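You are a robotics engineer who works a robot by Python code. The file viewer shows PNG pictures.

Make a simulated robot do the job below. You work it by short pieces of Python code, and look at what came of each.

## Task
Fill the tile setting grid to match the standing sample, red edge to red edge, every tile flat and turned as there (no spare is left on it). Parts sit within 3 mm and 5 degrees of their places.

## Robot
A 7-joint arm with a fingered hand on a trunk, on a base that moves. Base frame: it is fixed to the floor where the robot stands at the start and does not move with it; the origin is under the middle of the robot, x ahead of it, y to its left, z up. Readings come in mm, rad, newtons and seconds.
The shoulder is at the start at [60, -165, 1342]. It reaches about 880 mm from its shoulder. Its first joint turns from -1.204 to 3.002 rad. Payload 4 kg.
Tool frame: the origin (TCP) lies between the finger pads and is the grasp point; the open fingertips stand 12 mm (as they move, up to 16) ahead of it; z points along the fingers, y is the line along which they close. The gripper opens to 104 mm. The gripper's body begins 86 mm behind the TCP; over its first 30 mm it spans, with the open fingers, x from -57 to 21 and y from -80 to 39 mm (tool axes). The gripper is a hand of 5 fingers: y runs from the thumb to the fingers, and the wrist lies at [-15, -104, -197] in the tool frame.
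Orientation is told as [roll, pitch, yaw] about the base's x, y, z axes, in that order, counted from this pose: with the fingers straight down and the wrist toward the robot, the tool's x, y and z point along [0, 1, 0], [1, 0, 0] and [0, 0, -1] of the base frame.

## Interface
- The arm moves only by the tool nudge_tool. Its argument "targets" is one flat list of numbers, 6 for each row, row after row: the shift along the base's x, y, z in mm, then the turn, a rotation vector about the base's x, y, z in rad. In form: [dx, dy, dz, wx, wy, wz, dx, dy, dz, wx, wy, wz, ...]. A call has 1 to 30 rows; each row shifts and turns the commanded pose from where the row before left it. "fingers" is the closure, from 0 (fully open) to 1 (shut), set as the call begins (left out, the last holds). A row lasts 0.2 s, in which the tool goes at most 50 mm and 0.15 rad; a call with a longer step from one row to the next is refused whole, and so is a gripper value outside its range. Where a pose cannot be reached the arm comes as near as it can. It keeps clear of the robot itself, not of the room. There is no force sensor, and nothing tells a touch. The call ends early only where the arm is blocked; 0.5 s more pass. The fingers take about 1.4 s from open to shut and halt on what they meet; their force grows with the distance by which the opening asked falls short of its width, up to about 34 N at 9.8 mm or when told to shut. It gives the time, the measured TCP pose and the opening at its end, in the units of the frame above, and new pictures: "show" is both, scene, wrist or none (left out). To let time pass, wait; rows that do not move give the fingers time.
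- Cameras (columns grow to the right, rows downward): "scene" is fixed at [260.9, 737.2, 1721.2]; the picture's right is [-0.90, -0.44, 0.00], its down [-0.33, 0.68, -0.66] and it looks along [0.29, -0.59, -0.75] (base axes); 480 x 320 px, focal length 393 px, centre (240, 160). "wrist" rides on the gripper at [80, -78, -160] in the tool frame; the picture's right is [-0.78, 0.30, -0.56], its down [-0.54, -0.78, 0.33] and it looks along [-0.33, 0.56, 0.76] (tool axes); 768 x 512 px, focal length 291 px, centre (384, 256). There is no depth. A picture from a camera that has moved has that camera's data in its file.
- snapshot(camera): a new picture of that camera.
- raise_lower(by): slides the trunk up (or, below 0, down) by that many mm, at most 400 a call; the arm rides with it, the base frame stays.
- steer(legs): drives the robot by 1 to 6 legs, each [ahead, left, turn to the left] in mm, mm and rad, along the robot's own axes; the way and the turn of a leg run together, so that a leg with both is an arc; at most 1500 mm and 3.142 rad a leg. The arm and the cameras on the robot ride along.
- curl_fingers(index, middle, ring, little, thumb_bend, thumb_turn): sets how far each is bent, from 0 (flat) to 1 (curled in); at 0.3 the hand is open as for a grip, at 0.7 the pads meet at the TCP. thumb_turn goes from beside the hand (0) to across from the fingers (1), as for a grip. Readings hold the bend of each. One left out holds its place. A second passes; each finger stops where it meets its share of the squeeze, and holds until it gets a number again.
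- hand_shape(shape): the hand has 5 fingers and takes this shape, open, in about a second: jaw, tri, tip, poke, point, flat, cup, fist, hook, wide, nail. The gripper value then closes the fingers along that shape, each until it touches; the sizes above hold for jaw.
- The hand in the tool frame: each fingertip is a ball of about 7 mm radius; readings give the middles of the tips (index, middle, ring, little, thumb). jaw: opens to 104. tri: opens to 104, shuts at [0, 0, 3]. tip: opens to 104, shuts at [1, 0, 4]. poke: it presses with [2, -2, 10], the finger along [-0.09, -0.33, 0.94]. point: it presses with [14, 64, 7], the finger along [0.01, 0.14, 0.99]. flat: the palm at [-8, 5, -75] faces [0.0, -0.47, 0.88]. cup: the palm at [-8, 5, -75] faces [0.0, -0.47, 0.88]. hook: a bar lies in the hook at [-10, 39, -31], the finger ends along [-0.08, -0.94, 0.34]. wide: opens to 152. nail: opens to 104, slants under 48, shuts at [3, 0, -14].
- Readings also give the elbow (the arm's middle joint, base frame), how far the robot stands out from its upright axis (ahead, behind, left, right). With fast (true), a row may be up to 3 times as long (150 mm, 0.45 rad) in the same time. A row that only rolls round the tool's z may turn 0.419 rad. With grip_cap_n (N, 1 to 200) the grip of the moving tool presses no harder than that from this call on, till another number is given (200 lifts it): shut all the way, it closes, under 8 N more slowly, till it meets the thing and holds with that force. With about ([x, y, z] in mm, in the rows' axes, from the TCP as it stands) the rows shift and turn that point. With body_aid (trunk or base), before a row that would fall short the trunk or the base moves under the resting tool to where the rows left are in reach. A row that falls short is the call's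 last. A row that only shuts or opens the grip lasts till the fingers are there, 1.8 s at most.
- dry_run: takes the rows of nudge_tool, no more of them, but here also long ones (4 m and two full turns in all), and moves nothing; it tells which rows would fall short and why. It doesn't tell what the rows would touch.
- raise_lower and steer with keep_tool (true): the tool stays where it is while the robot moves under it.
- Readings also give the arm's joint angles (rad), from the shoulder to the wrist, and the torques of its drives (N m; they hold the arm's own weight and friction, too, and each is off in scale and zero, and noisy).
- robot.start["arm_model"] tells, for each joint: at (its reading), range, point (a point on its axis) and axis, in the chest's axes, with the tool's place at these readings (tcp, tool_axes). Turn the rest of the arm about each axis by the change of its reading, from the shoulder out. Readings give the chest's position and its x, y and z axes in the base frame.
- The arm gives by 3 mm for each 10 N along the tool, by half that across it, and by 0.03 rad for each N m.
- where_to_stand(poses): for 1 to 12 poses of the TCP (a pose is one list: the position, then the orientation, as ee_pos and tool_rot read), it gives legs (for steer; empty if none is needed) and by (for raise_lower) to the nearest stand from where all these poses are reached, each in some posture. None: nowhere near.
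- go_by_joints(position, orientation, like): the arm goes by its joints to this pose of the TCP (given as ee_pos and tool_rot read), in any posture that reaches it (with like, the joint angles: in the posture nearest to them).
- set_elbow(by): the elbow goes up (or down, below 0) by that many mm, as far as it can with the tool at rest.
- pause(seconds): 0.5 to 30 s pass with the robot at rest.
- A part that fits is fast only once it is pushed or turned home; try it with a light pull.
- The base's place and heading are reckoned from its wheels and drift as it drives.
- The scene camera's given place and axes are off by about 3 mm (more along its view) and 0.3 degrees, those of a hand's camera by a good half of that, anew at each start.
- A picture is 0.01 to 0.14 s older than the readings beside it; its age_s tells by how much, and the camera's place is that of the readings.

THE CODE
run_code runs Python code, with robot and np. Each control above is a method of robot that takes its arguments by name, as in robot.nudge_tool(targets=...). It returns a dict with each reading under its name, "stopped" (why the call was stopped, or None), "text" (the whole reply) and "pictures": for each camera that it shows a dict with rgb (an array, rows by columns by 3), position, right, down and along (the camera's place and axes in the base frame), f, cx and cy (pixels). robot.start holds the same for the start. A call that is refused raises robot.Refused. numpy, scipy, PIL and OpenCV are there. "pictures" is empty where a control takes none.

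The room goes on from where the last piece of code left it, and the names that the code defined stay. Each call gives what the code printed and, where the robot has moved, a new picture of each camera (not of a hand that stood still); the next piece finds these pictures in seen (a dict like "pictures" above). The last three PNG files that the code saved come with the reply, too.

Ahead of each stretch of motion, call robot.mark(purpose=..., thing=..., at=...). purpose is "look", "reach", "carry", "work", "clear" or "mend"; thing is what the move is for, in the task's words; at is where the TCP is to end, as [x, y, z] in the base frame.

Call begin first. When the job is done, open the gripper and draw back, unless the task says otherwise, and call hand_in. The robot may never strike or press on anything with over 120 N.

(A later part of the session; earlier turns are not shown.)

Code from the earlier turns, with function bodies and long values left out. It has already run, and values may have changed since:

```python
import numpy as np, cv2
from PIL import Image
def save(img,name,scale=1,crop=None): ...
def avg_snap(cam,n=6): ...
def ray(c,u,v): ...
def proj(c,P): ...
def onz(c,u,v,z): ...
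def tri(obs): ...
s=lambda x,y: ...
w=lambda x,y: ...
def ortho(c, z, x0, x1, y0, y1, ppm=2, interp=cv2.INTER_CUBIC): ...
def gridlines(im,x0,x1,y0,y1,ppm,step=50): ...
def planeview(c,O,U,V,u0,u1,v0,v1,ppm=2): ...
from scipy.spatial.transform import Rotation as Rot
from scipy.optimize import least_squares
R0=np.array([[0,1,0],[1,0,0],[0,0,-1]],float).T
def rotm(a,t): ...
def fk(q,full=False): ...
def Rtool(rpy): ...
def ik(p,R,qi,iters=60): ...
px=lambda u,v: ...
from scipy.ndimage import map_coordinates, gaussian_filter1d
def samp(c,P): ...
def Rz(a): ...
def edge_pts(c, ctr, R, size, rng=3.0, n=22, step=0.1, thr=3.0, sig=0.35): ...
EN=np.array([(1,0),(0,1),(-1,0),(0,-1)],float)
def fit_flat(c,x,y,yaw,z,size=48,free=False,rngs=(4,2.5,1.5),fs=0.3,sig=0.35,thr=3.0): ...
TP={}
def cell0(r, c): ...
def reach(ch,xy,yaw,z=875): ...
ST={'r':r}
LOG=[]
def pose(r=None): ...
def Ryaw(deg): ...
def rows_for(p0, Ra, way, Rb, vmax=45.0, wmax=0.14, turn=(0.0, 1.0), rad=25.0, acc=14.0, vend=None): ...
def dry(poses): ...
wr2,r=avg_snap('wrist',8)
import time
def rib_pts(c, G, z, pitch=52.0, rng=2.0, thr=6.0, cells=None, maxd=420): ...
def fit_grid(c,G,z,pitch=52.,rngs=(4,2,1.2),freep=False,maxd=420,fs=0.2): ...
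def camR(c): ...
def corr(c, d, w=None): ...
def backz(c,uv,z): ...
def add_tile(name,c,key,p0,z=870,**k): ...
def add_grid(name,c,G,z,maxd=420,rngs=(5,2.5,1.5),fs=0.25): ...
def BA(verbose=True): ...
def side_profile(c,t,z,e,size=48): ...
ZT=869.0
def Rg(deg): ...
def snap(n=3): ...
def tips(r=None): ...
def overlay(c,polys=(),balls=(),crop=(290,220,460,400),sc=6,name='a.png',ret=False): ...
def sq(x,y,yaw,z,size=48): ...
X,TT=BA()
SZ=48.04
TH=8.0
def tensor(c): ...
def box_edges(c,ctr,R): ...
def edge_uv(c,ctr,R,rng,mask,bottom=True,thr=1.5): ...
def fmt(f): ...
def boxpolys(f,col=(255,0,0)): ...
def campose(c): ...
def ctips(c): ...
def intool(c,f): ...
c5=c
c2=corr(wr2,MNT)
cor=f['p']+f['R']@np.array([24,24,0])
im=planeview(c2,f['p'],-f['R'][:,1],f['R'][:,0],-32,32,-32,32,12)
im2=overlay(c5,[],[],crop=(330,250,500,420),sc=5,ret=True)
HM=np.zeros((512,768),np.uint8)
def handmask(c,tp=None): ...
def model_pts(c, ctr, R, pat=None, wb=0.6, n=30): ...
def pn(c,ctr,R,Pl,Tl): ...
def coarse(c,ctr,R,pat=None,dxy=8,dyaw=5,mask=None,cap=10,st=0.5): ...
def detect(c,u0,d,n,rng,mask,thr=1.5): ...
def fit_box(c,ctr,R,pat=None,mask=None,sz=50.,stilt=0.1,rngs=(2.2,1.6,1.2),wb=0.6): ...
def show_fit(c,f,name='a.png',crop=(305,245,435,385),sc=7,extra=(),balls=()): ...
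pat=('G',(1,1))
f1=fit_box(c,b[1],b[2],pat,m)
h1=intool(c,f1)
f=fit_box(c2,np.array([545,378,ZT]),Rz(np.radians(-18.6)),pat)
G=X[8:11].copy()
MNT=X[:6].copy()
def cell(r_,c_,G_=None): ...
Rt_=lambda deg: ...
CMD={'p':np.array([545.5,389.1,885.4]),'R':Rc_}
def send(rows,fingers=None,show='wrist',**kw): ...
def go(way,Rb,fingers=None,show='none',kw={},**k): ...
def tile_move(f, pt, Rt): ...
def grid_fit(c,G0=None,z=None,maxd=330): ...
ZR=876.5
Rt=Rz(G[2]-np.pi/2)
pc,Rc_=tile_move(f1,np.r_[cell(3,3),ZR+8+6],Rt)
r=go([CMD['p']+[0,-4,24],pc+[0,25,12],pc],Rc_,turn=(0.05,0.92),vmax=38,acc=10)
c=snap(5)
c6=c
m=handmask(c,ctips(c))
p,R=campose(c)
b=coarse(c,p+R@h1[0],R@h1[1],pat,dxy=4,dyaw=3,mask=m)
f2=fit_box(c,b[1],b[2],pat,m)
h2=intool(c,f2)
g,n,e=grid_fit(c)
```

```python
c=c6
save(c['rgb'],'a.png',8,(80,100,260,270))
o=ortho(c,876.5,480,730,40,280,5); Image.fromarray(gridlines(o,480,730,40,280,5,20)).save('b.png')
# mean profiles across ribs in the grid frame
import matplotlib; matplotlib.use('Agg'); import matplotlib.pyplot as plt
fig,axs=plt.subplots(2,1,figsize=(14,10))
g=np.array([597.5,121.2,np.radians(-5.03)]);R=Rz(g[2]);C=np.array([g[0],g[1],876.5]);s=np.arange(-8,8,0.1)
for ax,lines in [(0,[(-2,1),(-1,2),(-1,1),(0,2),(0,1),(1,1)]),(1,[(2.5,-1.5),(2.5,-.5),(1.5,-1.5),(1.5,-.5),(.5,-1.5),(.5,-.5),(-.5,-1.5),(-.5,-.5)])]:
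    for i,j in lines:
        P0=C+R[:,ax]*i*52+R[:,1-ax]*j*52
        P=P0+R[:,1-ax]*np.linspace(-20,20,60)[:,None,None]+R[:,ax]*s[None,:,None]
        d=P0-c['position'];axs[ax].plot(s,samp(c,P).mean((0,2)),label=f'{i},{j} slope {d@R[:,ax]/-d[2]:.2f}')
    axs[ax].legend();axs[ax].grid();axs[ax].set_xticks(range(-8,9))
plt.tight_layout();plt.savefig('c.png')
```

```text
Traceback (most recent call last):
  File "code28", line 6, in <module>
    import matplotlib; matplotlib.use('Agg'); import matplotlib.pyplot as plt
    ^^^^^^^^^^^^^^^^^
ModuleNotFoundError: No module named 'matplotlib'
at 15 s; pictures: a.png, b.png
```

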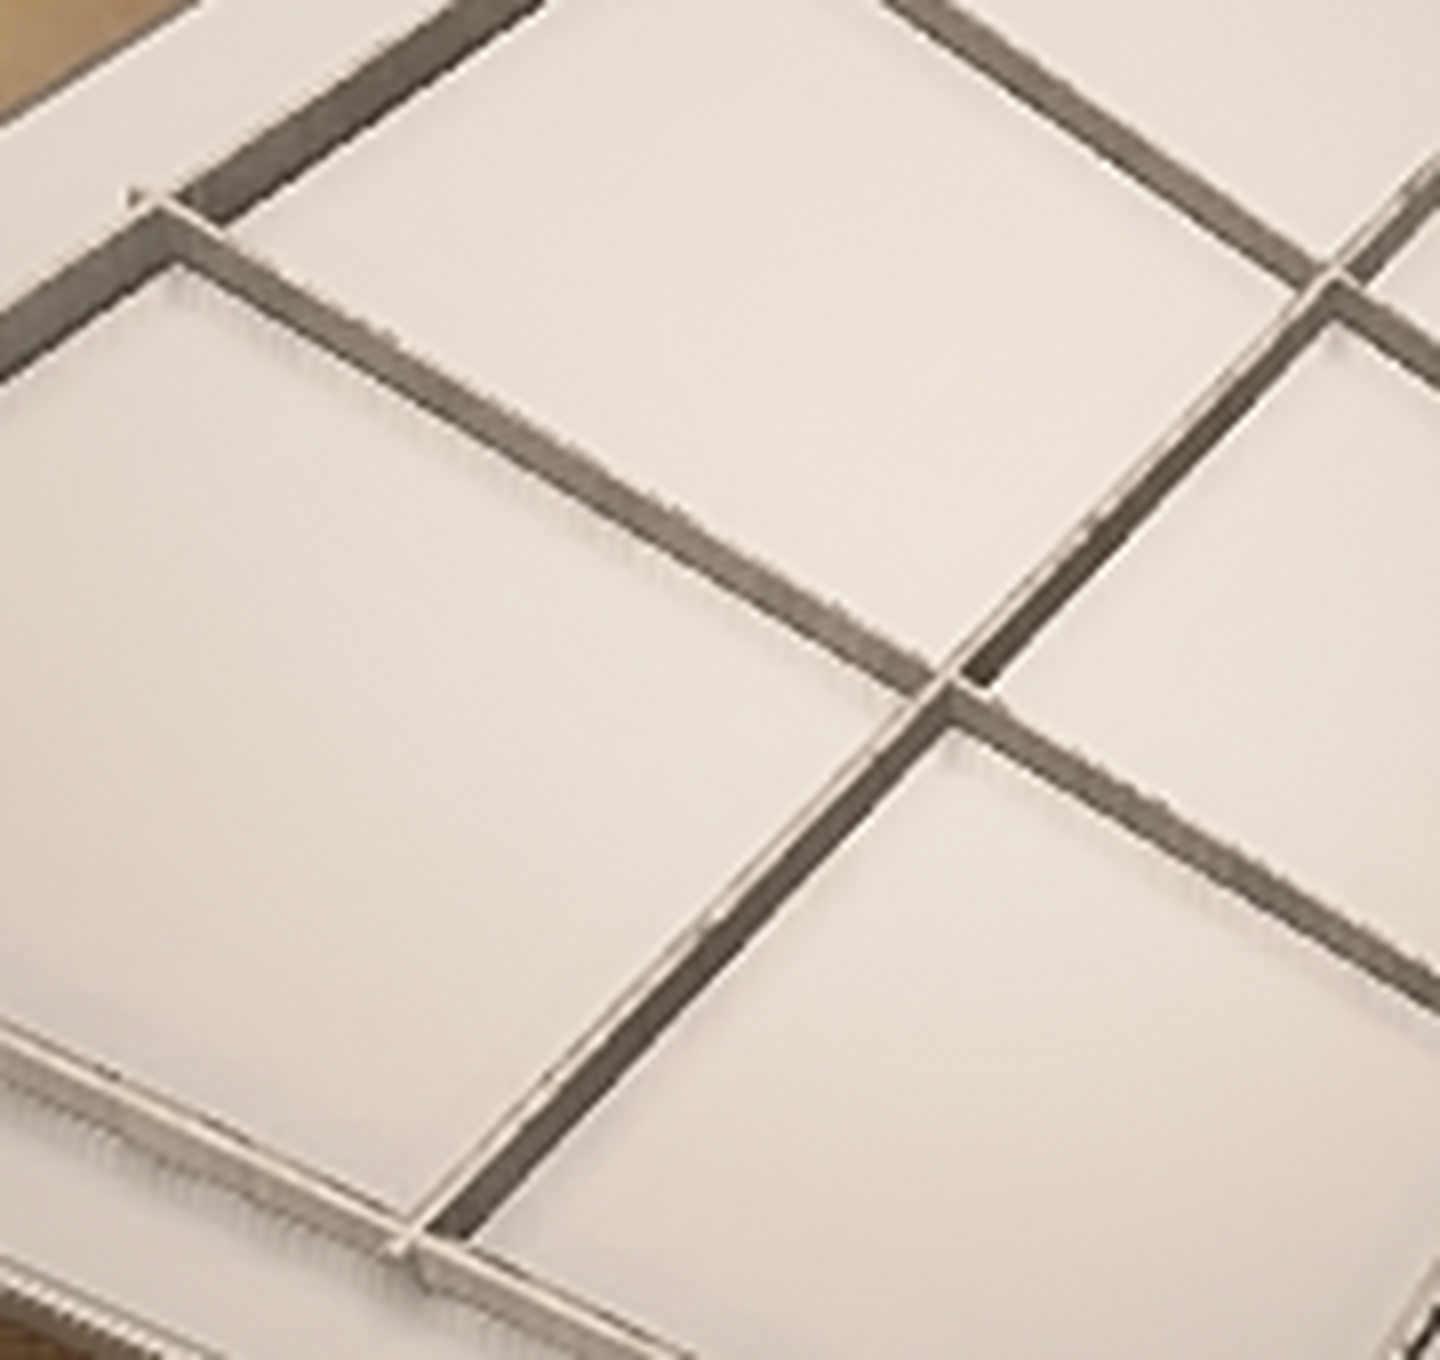

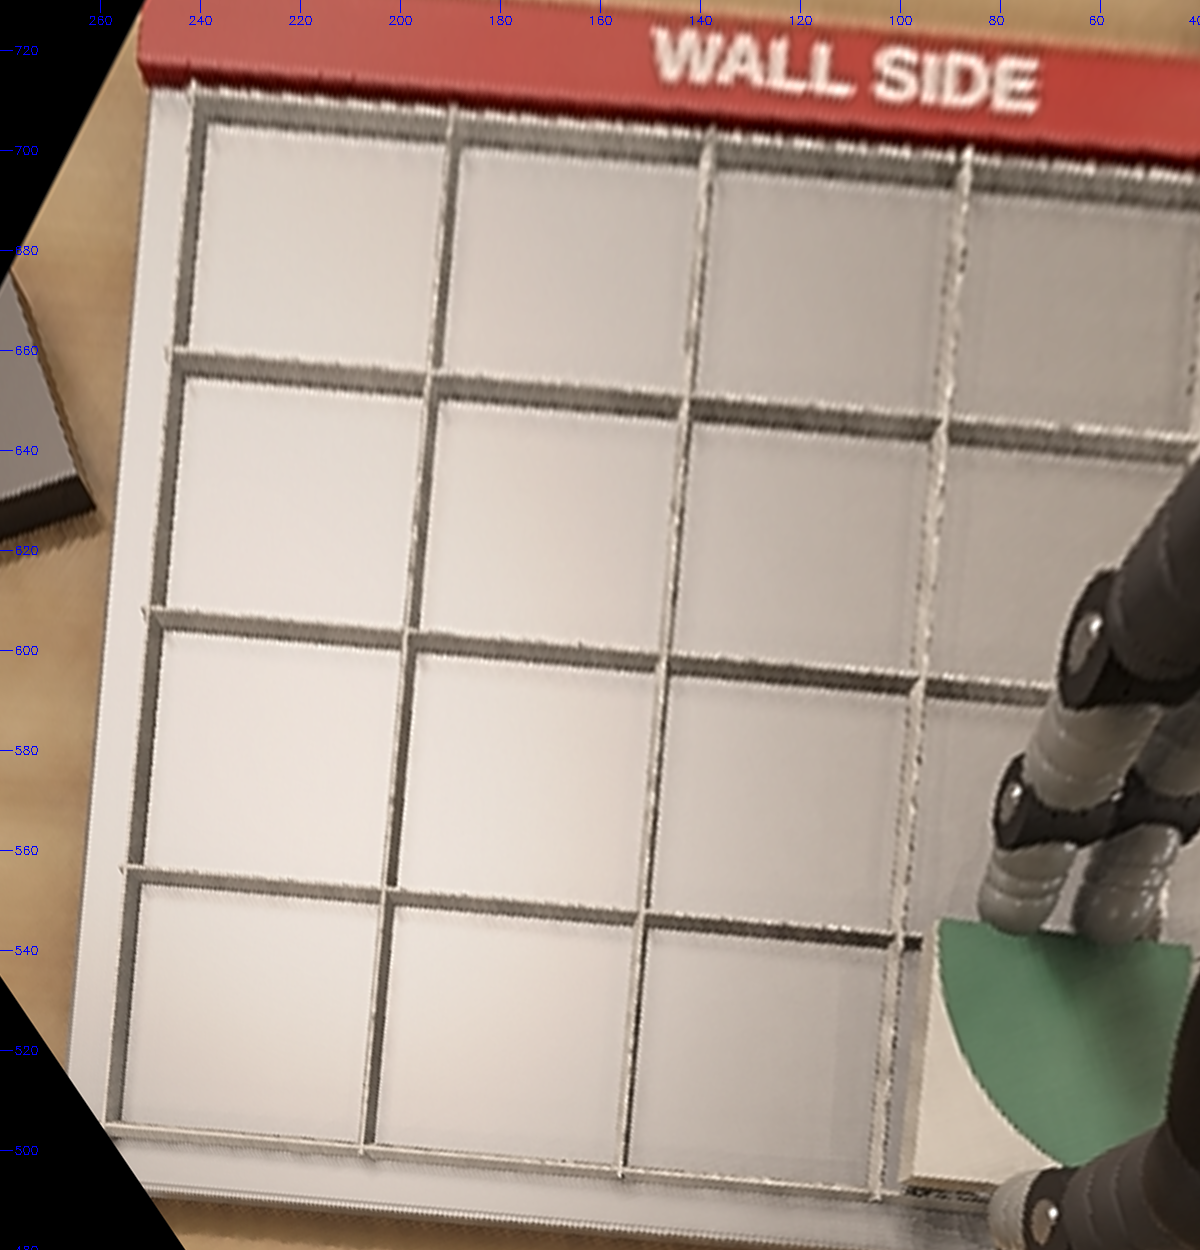

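```python
from scipy.special import erf
def segs():
    out=[]
    for i in range(5):
        for j in range(5): out.append((0,i-2,j-2))
    for i in range(6):
        for j in range(4): out.append((1,i-2.5,j-1.5))
    return out
def seg_profile(c,g,z,sg,mask,half=0,s=np.arange(-9,9.01,0.15)):
    ax,i,j=sg;R=Rz(g[2]);P0=np.array([g[0],g[1],z])+R[:,ax]*i*52+R[:,1-ax]*(j*52+half*10)
    t=np.linspace(-9.5,9.5,24) if half else np.linspace(-19,19,48)
    P=P0+R[:,1-ax]*t[:,None,None]+R[:,ax]*s[None,:,None]
    if ((P-c['position'])@c['along']).min()<30:return None
    uv=proj(c,P);H_,W_=c['rgb'].shape[:2]
    ok=(uv[...,0]>3).all(1)&(uv[...,0]<W_-3).all(1)&(uv[...,1]>3).all(1)&(uv[...,1]<H_-3).all(1)
    if mask is not None:
        iu=np.clip(uv.astype(int),0,[W_-1,H_-1]);ok&=~(mask[iu[...,1],iu[...,0]][:,np.abs(s)<6.5]>0).any(1)
    if ok.sum()<12:return None
    d=P0-c['position'];k=d@R[:,ax]/-d[2]
    u0=proj(c,P0);dt=proj(c,P0+R[:,1-ax])-u0;dn=proj(c,P0+R[:,ax])-u0;dt/=np.linalg.norm(dt);pxmm=abs(dn[0]*dt[1]-dn[1]*dt[0])
    return dict(s=s,y=samp(c,P[ok]).mean((0,2)),k=k,pxmm=pxmm,P=P0+R[:,1-ax]*t[ok].mean(),ax=ax,i=i,j=j,N=R[:,ax])
def rib_model(pf,sh,a,b,h,psf=0.5):
    s=(pf['s']-sh)*np.sign(pf['k']);k=abs(pf['k']);sg=psf/pf['pxmm']
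    e=[-b-k*h,-a,a]+([b-k*h] if b-k*h>a+0.25 else [])
    s0=pf['s']*np.sign(pf['k'])
    m=(s0>-b-k*h-2.8)&(s0<max(a,b-k*h)+2.8)
    st=[0.5*(1+erf((s[m]-x)/sg/1.414)) for x in e]
    A=np.stack([1-st[0]]+[st[q]-st[q+1] for q in range(len(e)-1)]+[st[-1]],1)
    lam=np.zeros((2,A.shape[1]));lam[0,0]=1.0;lam[0,-1]=-1.0;lam[1,2]=0.15;lam[1,-1]=-0.15
    co=np.linalg.lstsq(np.vstack([A,lam]),np.r_[pf['y'][m],0,0],rcond=None)[0]
    return (A@co-pf['y'][m]),co
def held_mask(c,f,m):
    m=m.copy();k=np.array([[sx*24.5,sy*24.5,z] for sx in(1,-1) for sy in(1,-1) for z in(0,-8)])
    cv2.fillConvexPoly(m,cv2.convexHull(np.int32(proj(c,f['p']+k@f['R'].T))),1);return m
def fullmask(c):
    m=handmask(c,ctips(c));cv2.fillPoly(m,[np.array([(368,262),(385,235),(400,216),(445,200),(450,255),(415,285)],np.int32)],1);return m
c=c6;mk=held_mask(c,f2,fullmask(c))
g=np.array([597.5,121.2,np.radians(-5.03)])
PF=[p for p in (seg_profile(c,g,876.5,sg,mk) for sg in segs()) if p is not None and p['pxmm']>0.75 and not(p['ax']==0 and p['i']==2)]
print(len(PF))
def best_sh(pf,a,b,h,psf=0.5,rng=2.0):
    shs=np.arange(-rng,rng+.01,0.1);E=np.array([np.mean(rib_model(pf,sh,a,b,h,psf)[0]**2) for sh in shs]);j=int(np.clip(E.argmin(),1,len(E)-2))
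    cur=E[j-1]-2*E[j]+E[j+1]
    return shs[j]-0.1*np.clip(0.5*(E[j+1]-E[j-1])/max(cur,1e-9),-1,1),E[j],cur/0.01
for a in (0.3,0.5):
  for b in (1.0,1.3,1.6):
    print(a,b,[(h,round(float(np.mean([np.sqrt(best_sh(p,a,b,h,rng=1.5)[1]) for p in PF])),2)) for h in (2.5,3,3.5,4)])
for p in PF:
    sh,E,cur=best_sh(p,.4,1.4,3);print(p['ax'],p['i'],p['j'],'k %.2f pxmm %.2f sh %.2f rms %.1f cur %.0f'%(p['k'],p['pxmm'],sh,np.sqrt(E),cur),rib_model(p,sh,.4,1.4,3)[1].round())
```

```text
29
0.3 1.0 [(2.5, 9.02), (3, 6.65), (3.5, 5.49), (4, 5.26)]
0.3 1.3 [(2.5, 6.16), (3, 4.89), (3.5, 4.82), (4, 4.7)]
0.3 1.6 [(2.5, 4.78), (3, 4.47), (3.5, 4.48), (4, 6.23)]
0.5 1.0 [(2.5, 7.81), (3, 5.98), (3.5, 6.04), (4, 6.16)]
0.5 1.3 [(2.5, 5.89), (3, 5.49), (3.5, 5.61), (4, 4.61)]
0.5 1.6 [(2.5, 5.3), (3, 5.3), (3.5, 4.6), (4, 5.15)]
0 -2 0 k 0.22 pxmm 1.79 sh -0.64 rms 2.5 cur 1002 [152. 117. 118. 265. 163.]
0 -2 1 k 0.22 pxmm 1.99 sh -0.10 rms 6.8 cur 1533 [175. 134. 207. 133. 196.]
0 -2 2 k 0.22 pxmm 2.25 sh -0.83 rms 8.0 cur 829 [177. 145. 146. 222. 190.]
0 -1 0 k 0.51 pxmm 1.32 sh -0.45 rms 6.8 cur 957 [173.  60. 158. 184.]
0 -1 1 k 0.51 pxmm 1.45 sh -0.62 rms 3.9 cur 1518 [212. 109. 139. 220.]
0 -1 2 k 0.51 pxmm 1.61 sh -0.66 rms 4.0 cur 1722 [213. 120. 145. 223.]
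0 0 -1 k 0.81 pxmm 0.94 sh -0.76 rms 7.5 cur 219 [155.  76. 167. 164.]
0 0 0 k 0.81 pxmm 1.01 sh -0.89 rms 6.3 cur 708 [181.  69. 118. 184.]
0 0 1 k 0.81 pxmm 1.10 sh -0.92 rms 4.7 cur 1238 [214. 106. 126. 215.]
0 0 2 k 0.81 pxmm 1.20 sh -0.91 rms 5.0 cur 1605 [223. 116. 131. 223.]
0 1 0 k 1.10 pxmm 0.80 sh -1.41 rms 5.5 cur 439 [183.  86.  94. 177.]
0 1 1 k 1.10 pxmm 0.85 sh -1.32 rms 5.3 cur 760 [207. 105. 104. 200.]
0 1 2 k 1.10 pxmm 0.92 sh -1.26 rms 5.8 cur 986 [219. 118. 116. 213.]
1 -1.5 1.5 k -0.59 pxmm 0.86 sh 0.10 rms 2.2 cur 187 [139. 175. 209. 139.]
1 -0.5 -0.5 k -0.30 pxmm 1.28 sh 0.64 rms 4.3 cur 153 [167. 153. 182. 157.]
1 -0.5 0.5 k -0.30 pxmm 1.13 sh -0.92 rms 2.8 cur 88 [162. 182. 156. 161.]
1 -0.5 1.5 k -0.30 pxmm 1.02 sh 0.42 rms 2.7 cur 81 [155. 151. 188. 152.]
1 0.5 -1.5 k -0.01 pxmm 1.77 sh -0.22 rms 3.0 cur 7304 [199. 171. 205.  60. 191.]
1 0.5 -0.5 k -0.01 pxmm 1.53 sh -0.18 rms 2.7 cur 4397 [204. 167. 204.  76. 196.]
1 0.5 0.5 k -0.01 pxmm 1.34 sh -0.14 rms 2.3 cur 2190 [193. 167. 200.  95. 185.]
1 0.5 1.5 k -0.01 pxmm 1.20 sh -0.11 rms 1.1 cur 737 [180. 165. 196. 115. 172.]
1 1.5 -1.5 k 0.28 pxmm 2.12 sh -0.49 rms 9.0 cur 4981 [212.  81. 176. 215.]
1 1.5 -0.5 k 0.28 pxmm 1.80 sh -0.43 rms 6.3 cur 5142 [221.  81. 171. 223.]
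1 1.5 0.5 k 0.28 pxmm 1.57 sh -0.40 rms 5.3 cur 2591 [211. 100. 163. 214.]
1 1.5 1.5 k 0.28 pxmm 1.39 sh -0.36 rms 3.2 cur 1567 [194.  98. 170. 199.]
1 2.5 -1.5 k 0.57 pxmm 2.48 sh -1.01 rms 7.6 cur 3487 [203. 100. 124. 206.]
1 2.5 -0.5 k 0.57 pxmm 2.07 sh -0.87 rms 7.0 cur 3991 [219.  93. 127. 219.]
1 2.5 0.5 k 0.57 pxmm 1.77 sh -0.82 rms 5.4 cur 2642 [216. 103. 131. 216.]
1 2.5 1.5 k 0.57 pxmm 1.55 sh -0.80 rms 4.8 cur 1631 [206. 104. 133. 208.]
at 15 s; pictures: none, as the robot has not moved
```

```python
def rib_model(pf,sh,a,b,h,psf=0.5):
    sgn=1 if pf['k']>=0 else -1
    s=(pf['s']-sh)*sgn;k=abs(pf['k']);sg=psf/pf['pxmm']
    e=[-b-k*h,-a,a,max(b-k*h,a+0.01)]
    s0=(pf['s']-pf.get('c',0))*sgn
    m=(s0>-1.5-k*3.2-2.8)&(s0<max(.4,1.5-k*3.2)+2.8)
    st=[0.5*(1+erf((s[m]-x)/sg/1.414)) for x in e]
    A=np.stack([1-st[0]]+[st[q]-st[q+1] for q in range(len(e)-1)]+[st[-1]],1)
    lam=np.zeros((3,5));lam[0,0]=1.0;lam[0,-1]=-1.0;lam[1,2]=0.6;lam[2,3]=0.25
    y=np.r_[pf['y'][m],0,0.6*195,0.25*140];AA=np.vstack([A,lam])
    co=np.linalg.lstsq(AA,y,rcond=None)[0]
    return (AA@co-y),co
def seg_shift(pf,v,g,z0):
    # shift of this rib in the sampled plane if the grid moves by v=(dx,dy,dyaw,dz,tx,ty)
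    d=pf['P'][:2]-g[:2]
    dz=v[3]+(v[4]*d[0]+v[5]*d[1] if len(v)>4 else 0)
    return pf['N'][:2]@(v[:2]+v[2]*np.array([-d[1],d[0]]))+pf['k']*dz
def joint(x):
    out=[]
    for PFs,g_,v in ((PF,g,x[4:8]),(PF2,g2,x[8:12])):
        for p in PFs: out.append(rib_model(p,seg_shift(p,v,g_,0),*x[:4])[0])
    return np.concatenate(out)
g=np.array([597.4,121.1,np.radians(-5.03)])
PF=[p for p in (seg_profile(c,g,875.5,sg,mk) for sg in segs()) if p is not None and p['pxmm']>0.75 and not(p['ax']==0 and p['i']==2)]
c2=corr(wr2,MNT);g2=np.array([598,120.4,np.radians(-5.0)])
PF2=[p for p in (seg_profile(c2,g2,876,sg,HM) for sg in segs()) if p is not None and p['pxmm']>0.75 and not(p['ax']==0 and p['i']==2)]
for x0 in ([.35,1.5,3,.5],[.5,1.2,4,.5]):
    sol=least_squares(joint,np.r_[x0,np.zeros(8)],loss='soft_l1',f_scale=5,x_scale=[1,1,1,1,1,1,.01,1,1,1,.01,1],diff_step=None);print(sol.x.round(3),sol.cost)
RIB=sol.x[:4]
for p in PF+PF2:
    sh,E,cur=best_sh(p,*RIB);pred=seg_shift(p,sol.x[4:8],g,0) if any(p is q for q in PF) else seg_shift(p,sol.x[8:],g2,0)
    print(p['ax'],p['i'],p['j'],'k %.2f res %.2f rms %.1f'%(p['k'],sh-pred,np.sqrt(E)),rib_model(p,sh,*RIB)[1].round())
```

```text
[ 4.320e-01  1.566e+00  3.605e+00  3.960e-01  1.900e-01  1.000e-02
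  1.000e-03  5.460e-01 -3.900e-01 -6.880e-01  0.000e+00 -4.100e-02] 17302.2971766739
[ 4.320e-01  1.566e+00  3.605e+00  3.960e-01  1.900e-01  1.000e-02
  1.000e-03  5.460e-01 -3.900e-01 -6.880e-01  0.000e+00 -4.100e-02] 17302.29721096232
0 -2 0 k 0.22 res -0.03 rms 4.0 [151. 114. 197. 152. 164.]
0 -2 1 k 0.22 res -0.04 rms 5.6 [179. 136. 200. 142. 196.]
0 -2 2 k 0.22 res -0.04 rms 8.2 [175. 144. 202. 140. 194.]
0 -1 0 k 0.51 res 0.02 rms 2.5 [173.  68. 196. 142. 182.]
0 -1 1 k 0.51 res 0.03 rms 3.5 [211. 111. 199. 146. 221.]
0 -1 2 k 0.51 res 0.02 rms 3.9 [213. 121. 199. 146. 224.]
0 0 -1 k 0.80 res -0.09 rms 3.9 [155.  83. 200. 142. 161.]
0 0 0 k 0.80 res -0.00 rms 3.6 [176.  73. 198. 141. 182.]
0 0 1 k 0.80 res 0.01 rms 3.9 [211. 108. 200. 143. 215.]
0 0 2 k 0.80 res 0.04 rms 4.4 [221. 118. 202. 143. 225.]
0 1 0 k 1.09 res -0.11 rms 4.1 [173.  88. 193. 141. 176.]
0 1 1 k 1.09 res -0.06 rms 4.5 [200. 106. 194. 141. 201.]
0 1 2 k 1.09 res -0.03 rms 5.4 [215. 119. 195. 141. 216.]
1 -1.5 1.5 k -0.59 res -0.80 rms 4.7 [140. 179. 168. 135. 139.]
1 -0.5 -0.5 k -0.30 res 0.42 rms 4.6 [167. 156. 180. 137. 157.]
1 -0.5 0.5 k -0.30 res -0.99 rms 3.7 [162. 179. 163. 134. 160.]
1 -0.5 1.5 k -0.30 res 0.26 rms 2.9 [157. 153. 184. 143. 154.]
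1 0.5 -1.5 k -0.01 res -0.03 rms 4.8 [199. 176. 197.  78. 190.]
1 0.5 -0.5 k -0.01 res -0.02 rms 3.9 [204. 174. 193.  94. 196.]
1 0.5 0.5 k -0.01 res -0.03 rms 2.4 [194. 173. 189. 112. 186.]
1 0.5 1.5 k -0.01 res -0.05 rms 1.7 [181. 168. 187. 126. 174.]
1 1.5 -1.5 k 0.28 res -0.00 rms 3.4 [214.  90. 200. 118. 218.]
1 1.5 -0.5 k 0.28 res 0.03 rms 3.4 [223.  90. 197. 141. 226.]
1 1.5 0.5 k 0.28 res 0.03 rms 3.0 [212. 108. 188. 131. 217.]
1 1.5 1.5 k 0.28 res 0.03 rms 3.1 [197. 106. 191. 136. 202.]
1 2.5 -1.5 k 0.57 res -0.03 rms 6.9 [201. 100. 197. 145. 204.]
1 2.5 -0.5 k 0.57 res 0.01 rms 5.4 [218.  94. 199. 147. 219.]
1 2.5 0.5 k 0.57 res 0.01 rms 4.6 [215. 105. 195. 146. 217.]
1 2.5 1.5 k 0.57 res 0.01 rms 3.5 [205. 106. 194. 145. 209.]
0 -2 2 k 0.41 res -0.01 rms 4.4 [167. 160. 215. 142. 182.]
0 -1 2 k 0.68 res -0.00 rms 5.2 [170. 138. 215. 143. 184.]
0 0 2 k 0.95 res -0.04 rms 6.1 [172. 135. 210. 144. 183.]
0 1 2 k 1.22 res -0.10 rms 6.2 [178. 129. 203. 143. 183.]
1 1.5 1.5 k -0.45 res -0.11 rms 7.5 [163. 174. 216. 139. 161.]
1 2.5 -1.5 k -0.18 res -0.00 rms 3.5 [204. 176. 218. 121. 199.]
1 2.5 -0.5 k -0.18 res 0.00 rms 3.2 [204. 182. 217. 122. 199.]
1 2.5 0.5 k -0.18 res -0.00 rms 3.6 [197. 186. 214. 113. 193.]
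1 2.5 1.5 k -0.18 res 0.04 rms 3.6 [182. 168. 216. 118. 191.]
at 15 s; pictures: none, as the robot has not moved
```

```python
RH=3.6;ZR=876.05;G=np.array([597.7,120.9,np.radians(-4.98)])
PLACED={}
def hull_mask(c,m,p,R):
    k=np.array([[sx*24.3,sy*24.3,z] for sx in(1,-1) for sy in(1,-1) for z in(0,-8)]);P=p+k@R.T
    if ((P-c['position'])@c['along']).min()>20: cv2.fillConvexPoly(m,cv2.convexHull(np.int32(proj(c,P))),1)
def grid_fit2(c,mask,g0=None,z0=None,near=None,skip=(),verbose=False):
    g0=(G if g0 is None else g0).copy();z0=ZR if z0 is None else z0
    m=mask.copy()
    for rc in list(PLACED)+list(skip): hull_mask(c,m,np.r_[cell(*rc,g0),z0-RH+8],Rz(g0[2]))
    PFs=[p for p in (seg_profile(c,g0,z0,sg,m) for sg in segs()) if p is not None and p['pxmm']>0.7 and not(p['ax']==0 and p['i']==2)]
    rowsA=[];rowsb=[];sig=[];tag=[]
    def J(P,N,k):
        d=P[:2]-g0[:2];return [N[0],N[1],N[:2]@np.array([-d[1],d[0]]),k,k*d[0],k*d[1]]
    for p in PFs:
        sh,E,cur=best_sh(p,*RIB,rng=3.0);co=rib_model(p,sh,*RIB)[1]
        if abs(sh)>2.85:continue
        p['c']=sh;sh2,E,cur=best_sh(p,*RIB,rng=3.0)
        if abs(sh2-sh)<0.4:sh=sh2
        con=max(min(co[0],co[2])-co[1],(min(co[2],co[4])-co[3]) if abs(p['k'])<0.25 else 0)
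        sg=0.08+(0.5 if con<20 else 0)+0.15*np.sqrt(E)/max(con,10)
        rowsA.append(J(p['P'],p['N'],p['k']));rowsb.append(sh);sig.append(sg);tag.append(('rib',p['ax'],p['i'],p['j']))
    TF={}
    for rc,d in PLACED.items():
        p0=np.r_[cell(*rc,g0)+d.get('off',0),z0-RH+8];R_=Rz(g0[2]+d['q']*np.pi/2)
        u=proj(c,p0)
        if (p0-c['position'])@c['along']<50 or not(10<u[0]<758 and 10<u[1]<502) or np.linalg.norm(p0-c['position'])>300:continue
        Pl,_,_,_=model_pts(c,p0,R_,None,0,8);iu=np.clip(proj(c,p0+Pl@R_.T).astype(int),0,[767,511])
        if (mask[iu[:,1],iu[:,0]]>0).mean()>0.45:continue
        try:
            b=coarse(c,p0,R_,d['pat'],dxy=2.5,dyaw=0,mask=mask);f=fit_box(c,b[1],b[2],d['pat'],mask,sz=0.01,stilt=1e-4,wb=0,rngs=(1.8,1.2))
        except Exception as ex: continue
        TF[rc]=f;dd=p0-c['position']
        for ax in (0,1):
            N=Rz(g0[2])[:,ax];la=(ax+d['q'])%2
            if f['n'][la]+f['n'][la+2]<12:continue
            rowsA.append(J(p0,N,dd@N/-dd[2]));rowsb.append((f['p']-p0)@N);sig.append(0.25 if 'off' in d else 0.4);tag.append(('tile',ax,*rc))
    A=np.array(rowsA).reshape(-1,6);b=np.array(rowsb);sig=np.array(sig)
    Pr=np.diag(1/np.array([2,2,.004,1.0,.002,.002]));w=np.ones(len(b))
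    for it in range(12):
        W=w/sig;M=np.vstack([A*W[:,None],Pr]);v=np.linalg.lstsq(M,np.r_[b*W,np.zeros(6)],rcond=None)[0]
        w=1/np.sqrt(1+((A@v-b)/(sig*2+max(0,1-it/5)))**2)
    res=b-A@v;C=np.linalg.inv(M.T@M)
    if verbose:
        for t,r_,s_ in zip(tag,res,sig):print(t,round(r_,2),round(s_,2))
    g=g0+v[:3];zf=lambda xy:z0+v[3]+v[4:]@(np.array(xy)[:2]-g0[:2])
    ok=np.abs(res)<2.5*sig
    return dict(g=g,zf=zf,n=(int(sum(o and t[0]=='rib' for o,t in zip(ok,tag))),int(sum(o and t[0]=='tile' for o,t in zip(ok,tag))),len(b)),sd=np.sqrt(np.diag(C))[[0,1,3]],TF=TF,v=v)
def rel(f,gf,rc):
    g=gf['g'];xy=cell(*rc,g);bot=f['p']-f['R'][:,2]*8
    d=Rz(g[2])[:2,:2].T@(bot[:2]-xy);dy=(f['yaw']-np.degrees(g[2])+45)%90-45
    return d,bot[2]-(gf['zf'](xy)-RH),dy
def report(f,gf,rc):
    d,h,dy=rel(f,gf,rc);g=gf['g']
    print(f"  grid {g[:2].round(2)} {np.degrees(g[2]):.2f} z {gf['zf'](cell(*rc,g)):.2f} n {gf['n']} sd {gf['sd'].round(2)} | tile off {d.round(2)} above floor {h:.2f} yaw {dy:.2f} tilt {f['tilt'].round(1)} n {f['n']} med {f['med']:.2f} sd {f['sd'][:3].round(2)}")
def see_held(h,pat,dxy=3,dyaw=2,n=4,sz=1.5,stilt=0.03):
    c=snap(n);m=handmask(c,ctips(c));p,R=campose(c)
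    b=coarse(c,p+R@h[0],R@h[1],pat,dxy=dxy,dyaw=dyaw,mask=m);f=fit_box(c,b[1],b[2],pat,m,sz=sz,stilt=stilt)
    return c,f,intool(c,f)
t0=time.time();c=c6;gf=grid_fit2(c,held_mask(c,f2,fullmask(c)));print(time.time()-t0)
rc=(3,3);report(f2,gf,rc)
xy=cell(*rc,gf['g']);pt=np.r_[xy,gf['zf'](xy)-RH+8+1.6]
pc,Rc_=tile_move(f2,pt,Rz(gf['g'][2]-np.pi/2));print('delta',(pc-CMD['p']).round(2))
dz=CMD['p'][2]-pc[2]
r=go([pc+[0,0,dz*0.6],pc],Rc_,turn=(0,0.5),rad=1.5,vmax=3,acc=3)
c,f3,h3=see_held(h2,pat);gf=grid_fit2(c,held_mask(c,f3,fullmask(c)));report(f3,gf,rc);print(h3[0].round(2),r['fingertips'])
show_fit(c,f3,extra=[(sq(*cell(*rc,gf['g']),gf['g'][2],gf['zf'](xy),52),(0,0,255))],crop=(290,235,450,400),sc=6);
```

```text
0.9964511394500732
  grid [597.59 121.09] -4.98 z 875.97 n (30, 0, 30) sd [0.06 0.03 0.09] | tile off [-1.62 -0.35] above floor 8.41 yaw -0.73 tilt [-0.4 -1. ] n [1, 9, 25, 8, 37, 24] med 0.07 sd [0.28 0.33 0.79]
delta [ 1.74  0.6  -6.86]
 t 15.6 rows 3 at [527.4  75.8 888. ] meas-cmd [0.6 0.6 0.5] [-0.08 -0.05  0.19] w 38.9
  grid [598.54 120.35] -5.03 z 876.88 n (29, 0, 29) sd [0.07 0.03 0.09] | tile off [-0.08  0.51] above floor 2.09 yaw 0.13 tilt [0. 0.] n [2, 8, 26, 8, 10, 24] med 0.07 sd [0.25 0.33 0.69]
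[ -1.65 -10.07   4.62] [[7.6, 18.9, 3.8], [-8.8, 20.1, 3.8], [-24.4, -3.4, -65.0], [-37.3, -5.2, -71.9], [-0.6, -37.6, 3.2]]
at 16 s; pictures: scene, wrist, a.png
```

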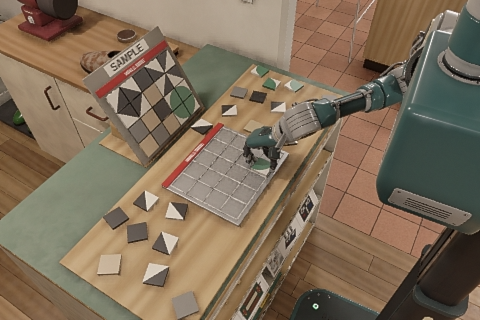

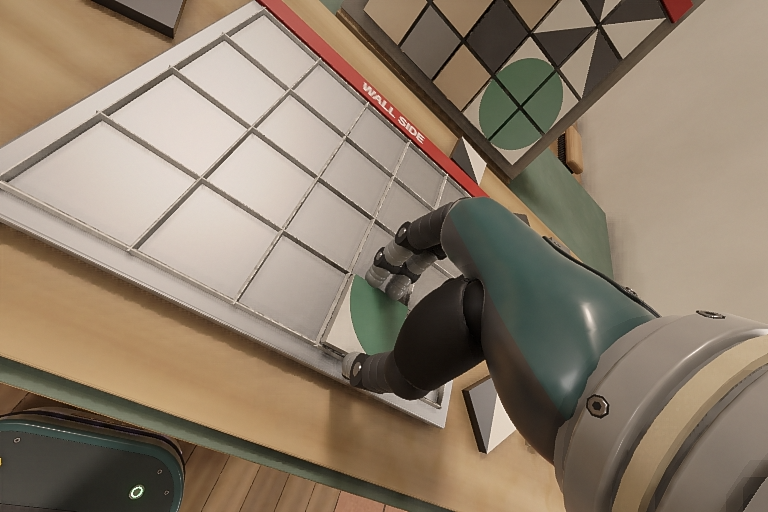

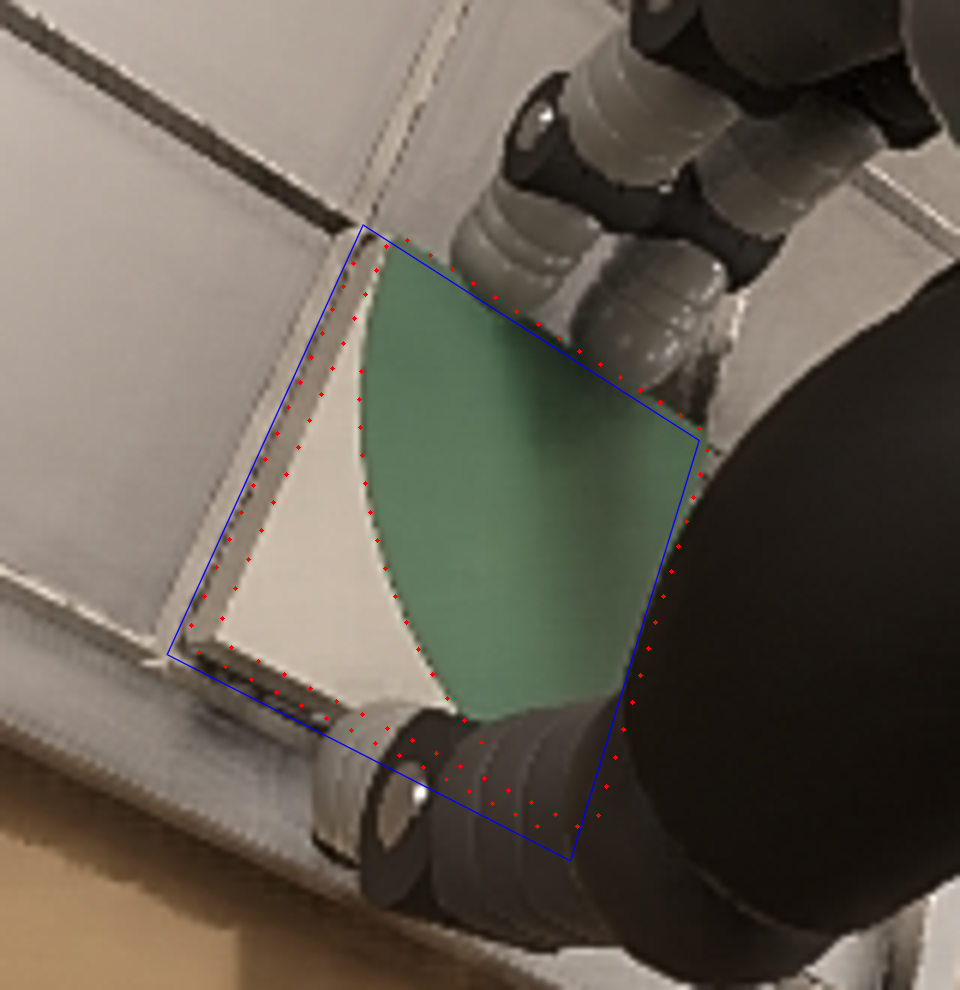

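```python
robot.mark(purpose="clear",thing="green quarter-circle tile",at=[float(x) for x in CMD['p']+[0,0,25]])
r=send([[0]*6],fingers=0.34,show='none');print(r['fingertips'])
def check(rc,q,pat,name='a.png',n=4):
    c=snap(n);m=handmask(c,ctips(c))
    gf=grid_fit2(c,fullmask(c),skip=[rc]);xy=cell(*rc,gf['g'])
    p0=np.r_[xy,gf['zf'](xy)-RH+8];R_=Rz(gf['g'][2]+q*np.pi/2)
    b=coarse(c,p0,R_,pat,dxy=4,dyaw=3,mask=m);f=fit_box(c,b[1],b[2],pat,m,sz=2.0,stilt=0.05,wb=0);report(f,gf,rc)
    ff=fit_box(c,b[1],b[2],pat,m,sz=0.01,stilt=1e-4,wb=0);d,h,dy=rel(ff,gf,rc);print('  if flat: off',d.round(2),'yaw %.2f med %.2f'%(dy,ff['med']),ff['n'])
    u=proj(c,p0).astype(int);crop=(u[0]-75,u[1]-75,u[0]+75,u[1]+75)
    im=show_fit(c,ff,name=None,extra=[(sq(*xy,gf['g'][2],gf['zf'](xy),52),(0,0,255))],crop=crop,sc=5)
    Image.fromarray(np.hstack([im,overlay(c,crop=crop,sc=5,ret=True)])).save(name)
    return c,gf,f,ff
c,gf,f,ff=check(rc,-1,pat)
```

```text
t 17.3 rows 1 at [527.2  75.7 887.9] meas-cmd [0.4 0.5 0.4] [-0.08 -0.05  0.19] w 68.6
[[8.9, 41.1, 3.9], [-7.9, 40.5, 4.1], [-25.0, -7.0, -56.6], [-36.6, -7.9, -62.4], [0.2, -43.2, 2.7]]
  grid [598.44 120.53] -5.03 z 877.01 n (30, 0, 30) sd [0.07 0.03 0.09] | tile off [ 0.73 -1.05] above floor -2.24 yaw 0.50 tilt [-2.   1.7] n [1, 20, 26, 11, 0, 27] med 0.14 sd [0.32 0.38 0.88]
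  if flat: off [-0.56  0.24] yaw 0.13 med 0.14 [2, 17, 25, 11, 0, 27]
at 17 s; pictures: scene, wrist, a.png
```

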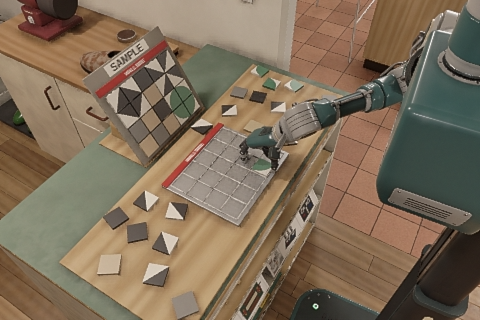

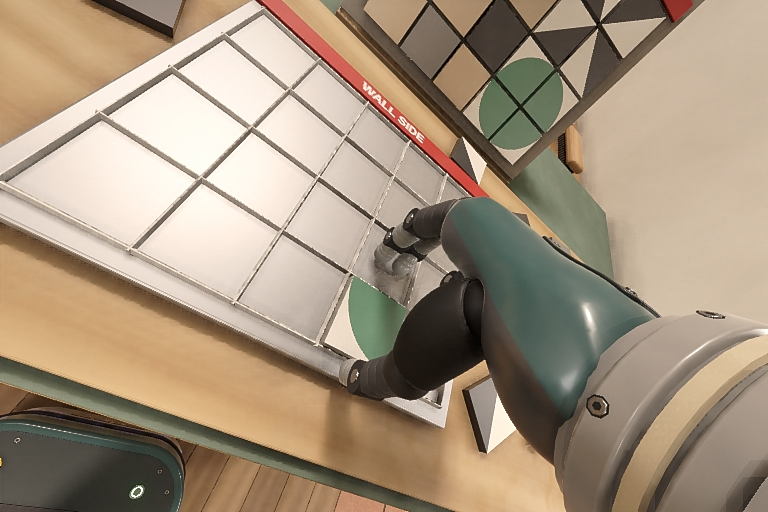

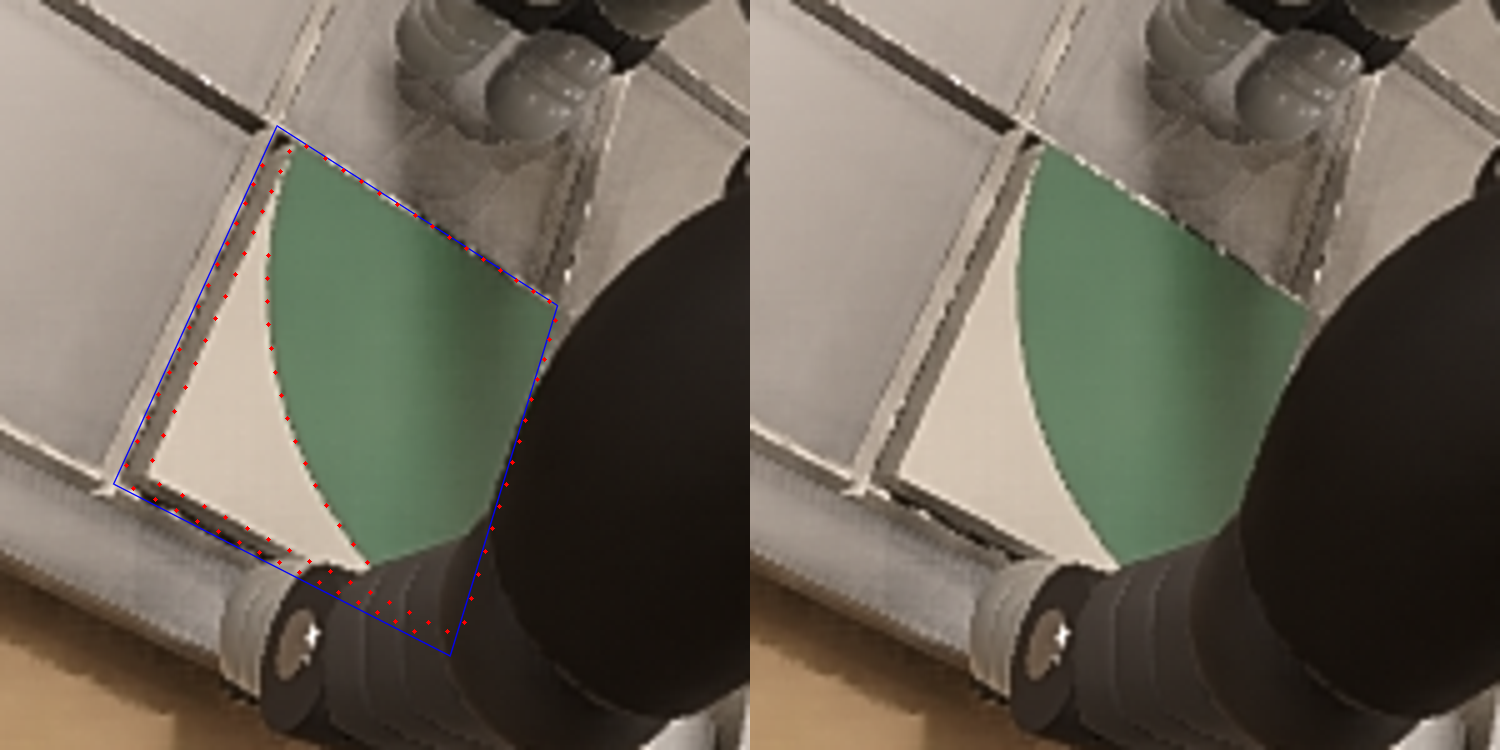

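```python
PLACED[(3,3)]=dict(q=-1,pat=pat,name='G1')
TARGET={(0,0):('H',(-1,-1)),(0,1):('H',(-1,1)),(0,2):'D',(0,3):('H',(-1,1)),(0,4):('H',(1,1)),
(1,0):('H',(1,-1)),(1,1):('H',(1,1)),(1,2):'B',(1,3):('H',(-1,-1)),(1,4):('H',(1,-1)),
(2,0):'Y',(2,1):'B',(2,2):'D',(2,3):('G',(-1,-1)),(2,4):('G',(-1,1)),
(3,0):'B',(3,1):'Y',(3,2):'B',(3,3):('G',(1,-1)),(3,4):('G',(1,1))}
PAT={'H1':(1,1),'H2':(-1,-1),'H3':(1,1),'H4':(-1,1),'H5':(-1,1),'H6':(1,-1),'H7':(1,-1),'H8':(1,1),'G2':(-1,-1),'G3':(1,1),'G4':(-1,-1)}
PAT={k:(k[0],v) for k,v in PAT.items()}
LOOSE={k:(TT[k].copy() if k in TT else v[:3]+[-0.3,1.0,0]) for k,v in TP.items() if k!='G1'}
def d_rect(P,ctr,yaw,hx,hy):
    L=np.abs((np.array(P)[:2]-ctr)@Rz(yaw)[:2,:2])-[hx,hy];return np.linalg.norm(np.maximum(L,0))+min(L.max(),0)
def clearance(k,psi,width=64):
    t=LOOSE[k];R=Ryaw(psi);out=[]
    for nm,l,rad in(('index',[9,width/2+7.3,0],7.5),('middle',[-9,width/2+7.3,0],7.5),('thumb',[0,-width/2-8,0],9.5)):
        P=np.r_[t[:2],0]+R@l
        ds={o:d_rect(P,v[:2],v[2],24,24)-rad for o,v in LOOSE.items() if o!=k}
        ds['grid']=d_rect(P,G[:2]+Rz(G[2])[:2,:2]@[3,0],G[2],120,142)-rad
        o=min(ds,key=ds.get);out.append(f'{nm}:{o} {ds[o]:.0f}')
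    return ' '.join(out)
J={}
def cmd_yaw(): return np.degrees(Rot.from_matrix(CMD['R']@R0.T).as_euler('xyz')[2])
NAME={'H':'black and white diagonal tile','G':'green quarter-circle tile','B':'beige tile','Y':'grey tile','D':'dark tile'}
ZG=874.3
def approach(k,psi,rc,psip,op=0.38,via=()):
    t=LOOSE[k];ty=np.degrees(t[2]);psi=ty+np.round((psi-ty)/90)*90
    q=int(np.round((ty+psip-psi-np.degrees(G[2]))/90))
    if k in PAT: assert (k[0],tuple(np.round(Rz(q*np.pi/2)[:2,:2]@PAT[k][1]).astype(int)))==TARGET[rc],'wrong turn'
    else: assert TARGET[rc]==k[0]
    assert rc not in PLACED
    J.clear();J.update(k=k,psi=psi,rc=rc,q=q,pat=PAT.get(k),name=NAME[k[0]],dpsi=psi-ty)
    print(k,'psi %.1f q %d'%(psi,q),clearance(k,psi,102*(1-op)+1))
    robot.mark(purpose="reach",thing=J['name'],at=[float(t[0]),float(t[1]),ZG])
    hov=np.r_[t[:2],896];p=CMD['p'];d=hov-p;d[2]=0;L=np.linalg.norm(d);d/=L
    way=[np.r_[p[:2],max(p[2]+26,912)]]+[np.array(v,float) for v in via]+[np.r_[(hov-d*min(30,L*.3))[:2],914],hov]
    go(way,Ryaw(psi),fingers=op,turn=(0.07,0.93),vmax=46,acc=13)
    return look_tile()
def look_tile(dxy=5,name='a.png'):
    k=J['k'];t=LOOSE[k];c=snap(4);m=handmask(c,ctips(c))
    b=coarse(c,np.r_[t[:2],ZT],Rz(t[2]),J['pat'],dxy=dxy,dyaw=4,mask=m);f=fit_box(c,b[1],b[2],J['pat'],m,sz=1.0,stilt=0.002)
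    h=intool(c,f);J.update(f=f,h=h,c=c,score=b[0])
    print('  score %.2f'%b[0],fmt(f),'moved',(f['p'][:2]-t[:2]).round(1),'in tool',h[0].round(1))
    u=proj(c,f['p']).astype(int)
    if name: show_fit(c,f,name,crop=(u[0]-70,u[1]-70,u[0]+70,u[1]+70),sc=4)
    return f
f=approach('G3',-2.7,(3,4),-5,op=0.40)
```

```text
G3 psi -2.7 q 0 index:G2 21 middle:G2 6 thumb:G4 3
 t 21.0 rows 13 at [ 645.5 -290.2  895.6] meas-cmd [-0.6  2.2 -0.4] [ 0.11 -0.12 -0.2 ] w 62.4
  score 0.70 p [ 646.89 -292.28  868.97] yaw -3.12 tilt [0. 0.] n [30, 29, 17, 24, 50, 30] med 0.06 sd [0.11 0.13 0.28] moved [0.8 0.1] in tool [-1.2  1.4 25.9]
at 21 s; pictures: scene, wrist, a.png
```

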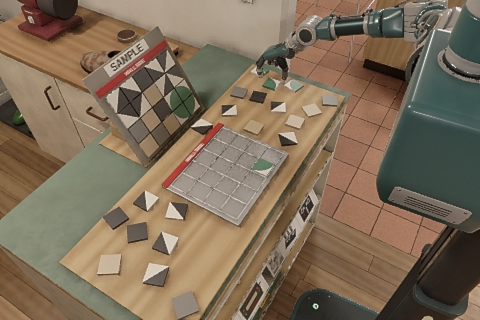

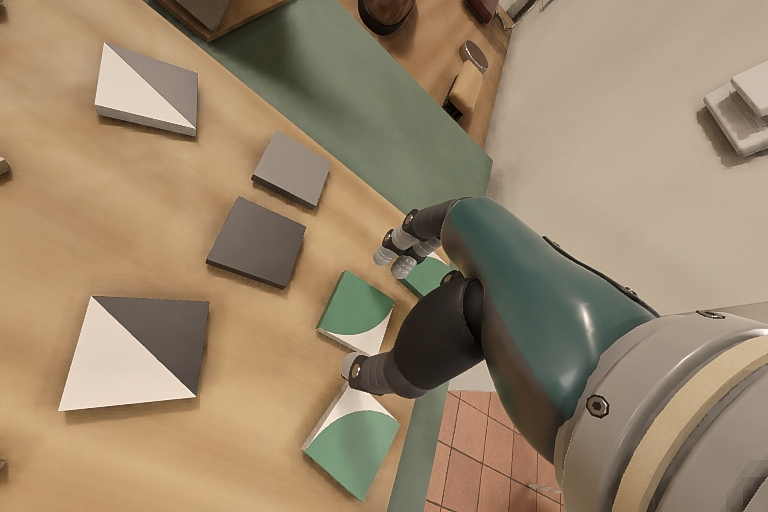

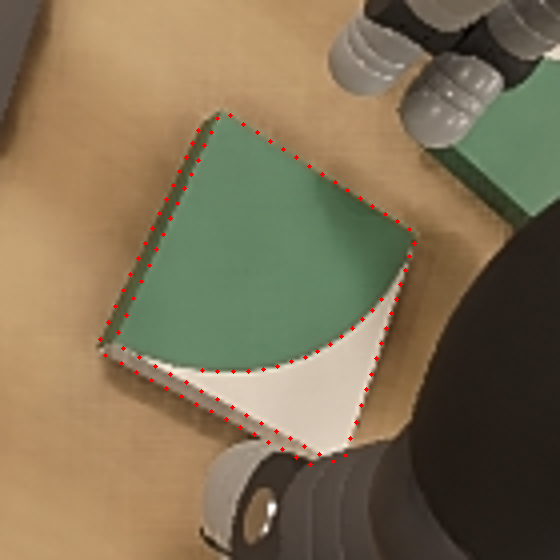

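```python
def grasp(xoff=0.0,ztop=4.4,cap=8):
    f=J['f'];h=J['h'];c=J['c'];p,R=campose(c)
    psi=f['yaw']+J['dpsi'];Rb=Ryaw(psi)@R.T@CMD['R'] if False else Ryaw(psi)
    d=f['p']-(p+Rb@np.array([xoff,-0.3,ztop]));pc=CMD['p']+d
    zn=ZG+ztop-4.4;pc[2]=np.clip(0.6*pc[2]+0.4*zn,zn-1.2,zn+1.2)
    go([np.r_[pc[:2],pc[2]+12],pc],Rb,turn=(0,0.5),rad=4,acc=7)
    c=snap(2);m=handmask(c,ctips(c));p,R=campose(c)
    b=coarse(c,p+R@np.array([xoff,-0.3,ztop]),f['R'],J['pat'],dxy=5,dyaw=2,mask=m);f=fit_box(c,b[1],b[2],J['pat'],m,sz=1.0,stilt=0.002);h=intool(c,f)
    print('  down: score %.2f'%b[0],'in tool',h[0].round(2),f['n'],'sd',f['sd'][:3].round(2))
    J.update(f=f,h=h,c=c)
    if np.abs(h[0][:2]-[xoff,0]).max()>3.5 or b[0]<0.55*J['score']: show_fit(c,f);raise RuntimeError('tile not where expected')
    r=send([[0]*6],fingers=1.0,show='none',grip_cap_n=cap);tp=np.array(r['fingertips'])[[0,1,4]];print('  tips',tp.tolist())
    c,f,h=see_held(h,J['pat'],dxy=6,dyaw=3,sz=0.5,stilt=0.01);J.update(f=f,h=h,c=c);print('  gripped',fmt(f),'in tool',h[0].round(2))
    show_fit(c,f,'a.png',sc=4)
grasp()
```

```text
t 22.0 rows 4 at [ 646.9 -291.3  873.7] meas-cmd [-0.8  2.4 -0.7] [ 0.22 -0.13  0.25] w 62.4
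  down: score 0.65 in tool [ 0.72 -0.25  4.97] [29, 29, 20, 12, 52, 30] sd [0.11 0.12 0.26]
 t 23.7 rows 1 at [ 646.6 -292.   874.4] meas-cmd [-1.1  1.7 -0. ] [ 0.11 -0.01  0.25] w 41.6
  tips [[7.9, 27.1, 4.0], [-8.8, 26.1, 4.6], [-0.3, -30.0, 3.5]]
  gripped p [ 645.2  -290.69  869.99] yaw -3.94 tilt [ 0.4 -0. ] n [9, 29, 6, 9, 41, 24] med 0.08 sd [0.14 0.15 0.34] in tool [ 0.75 -2.42  5.14]
at 24 s; pictures: scene, wrist, a.png
```

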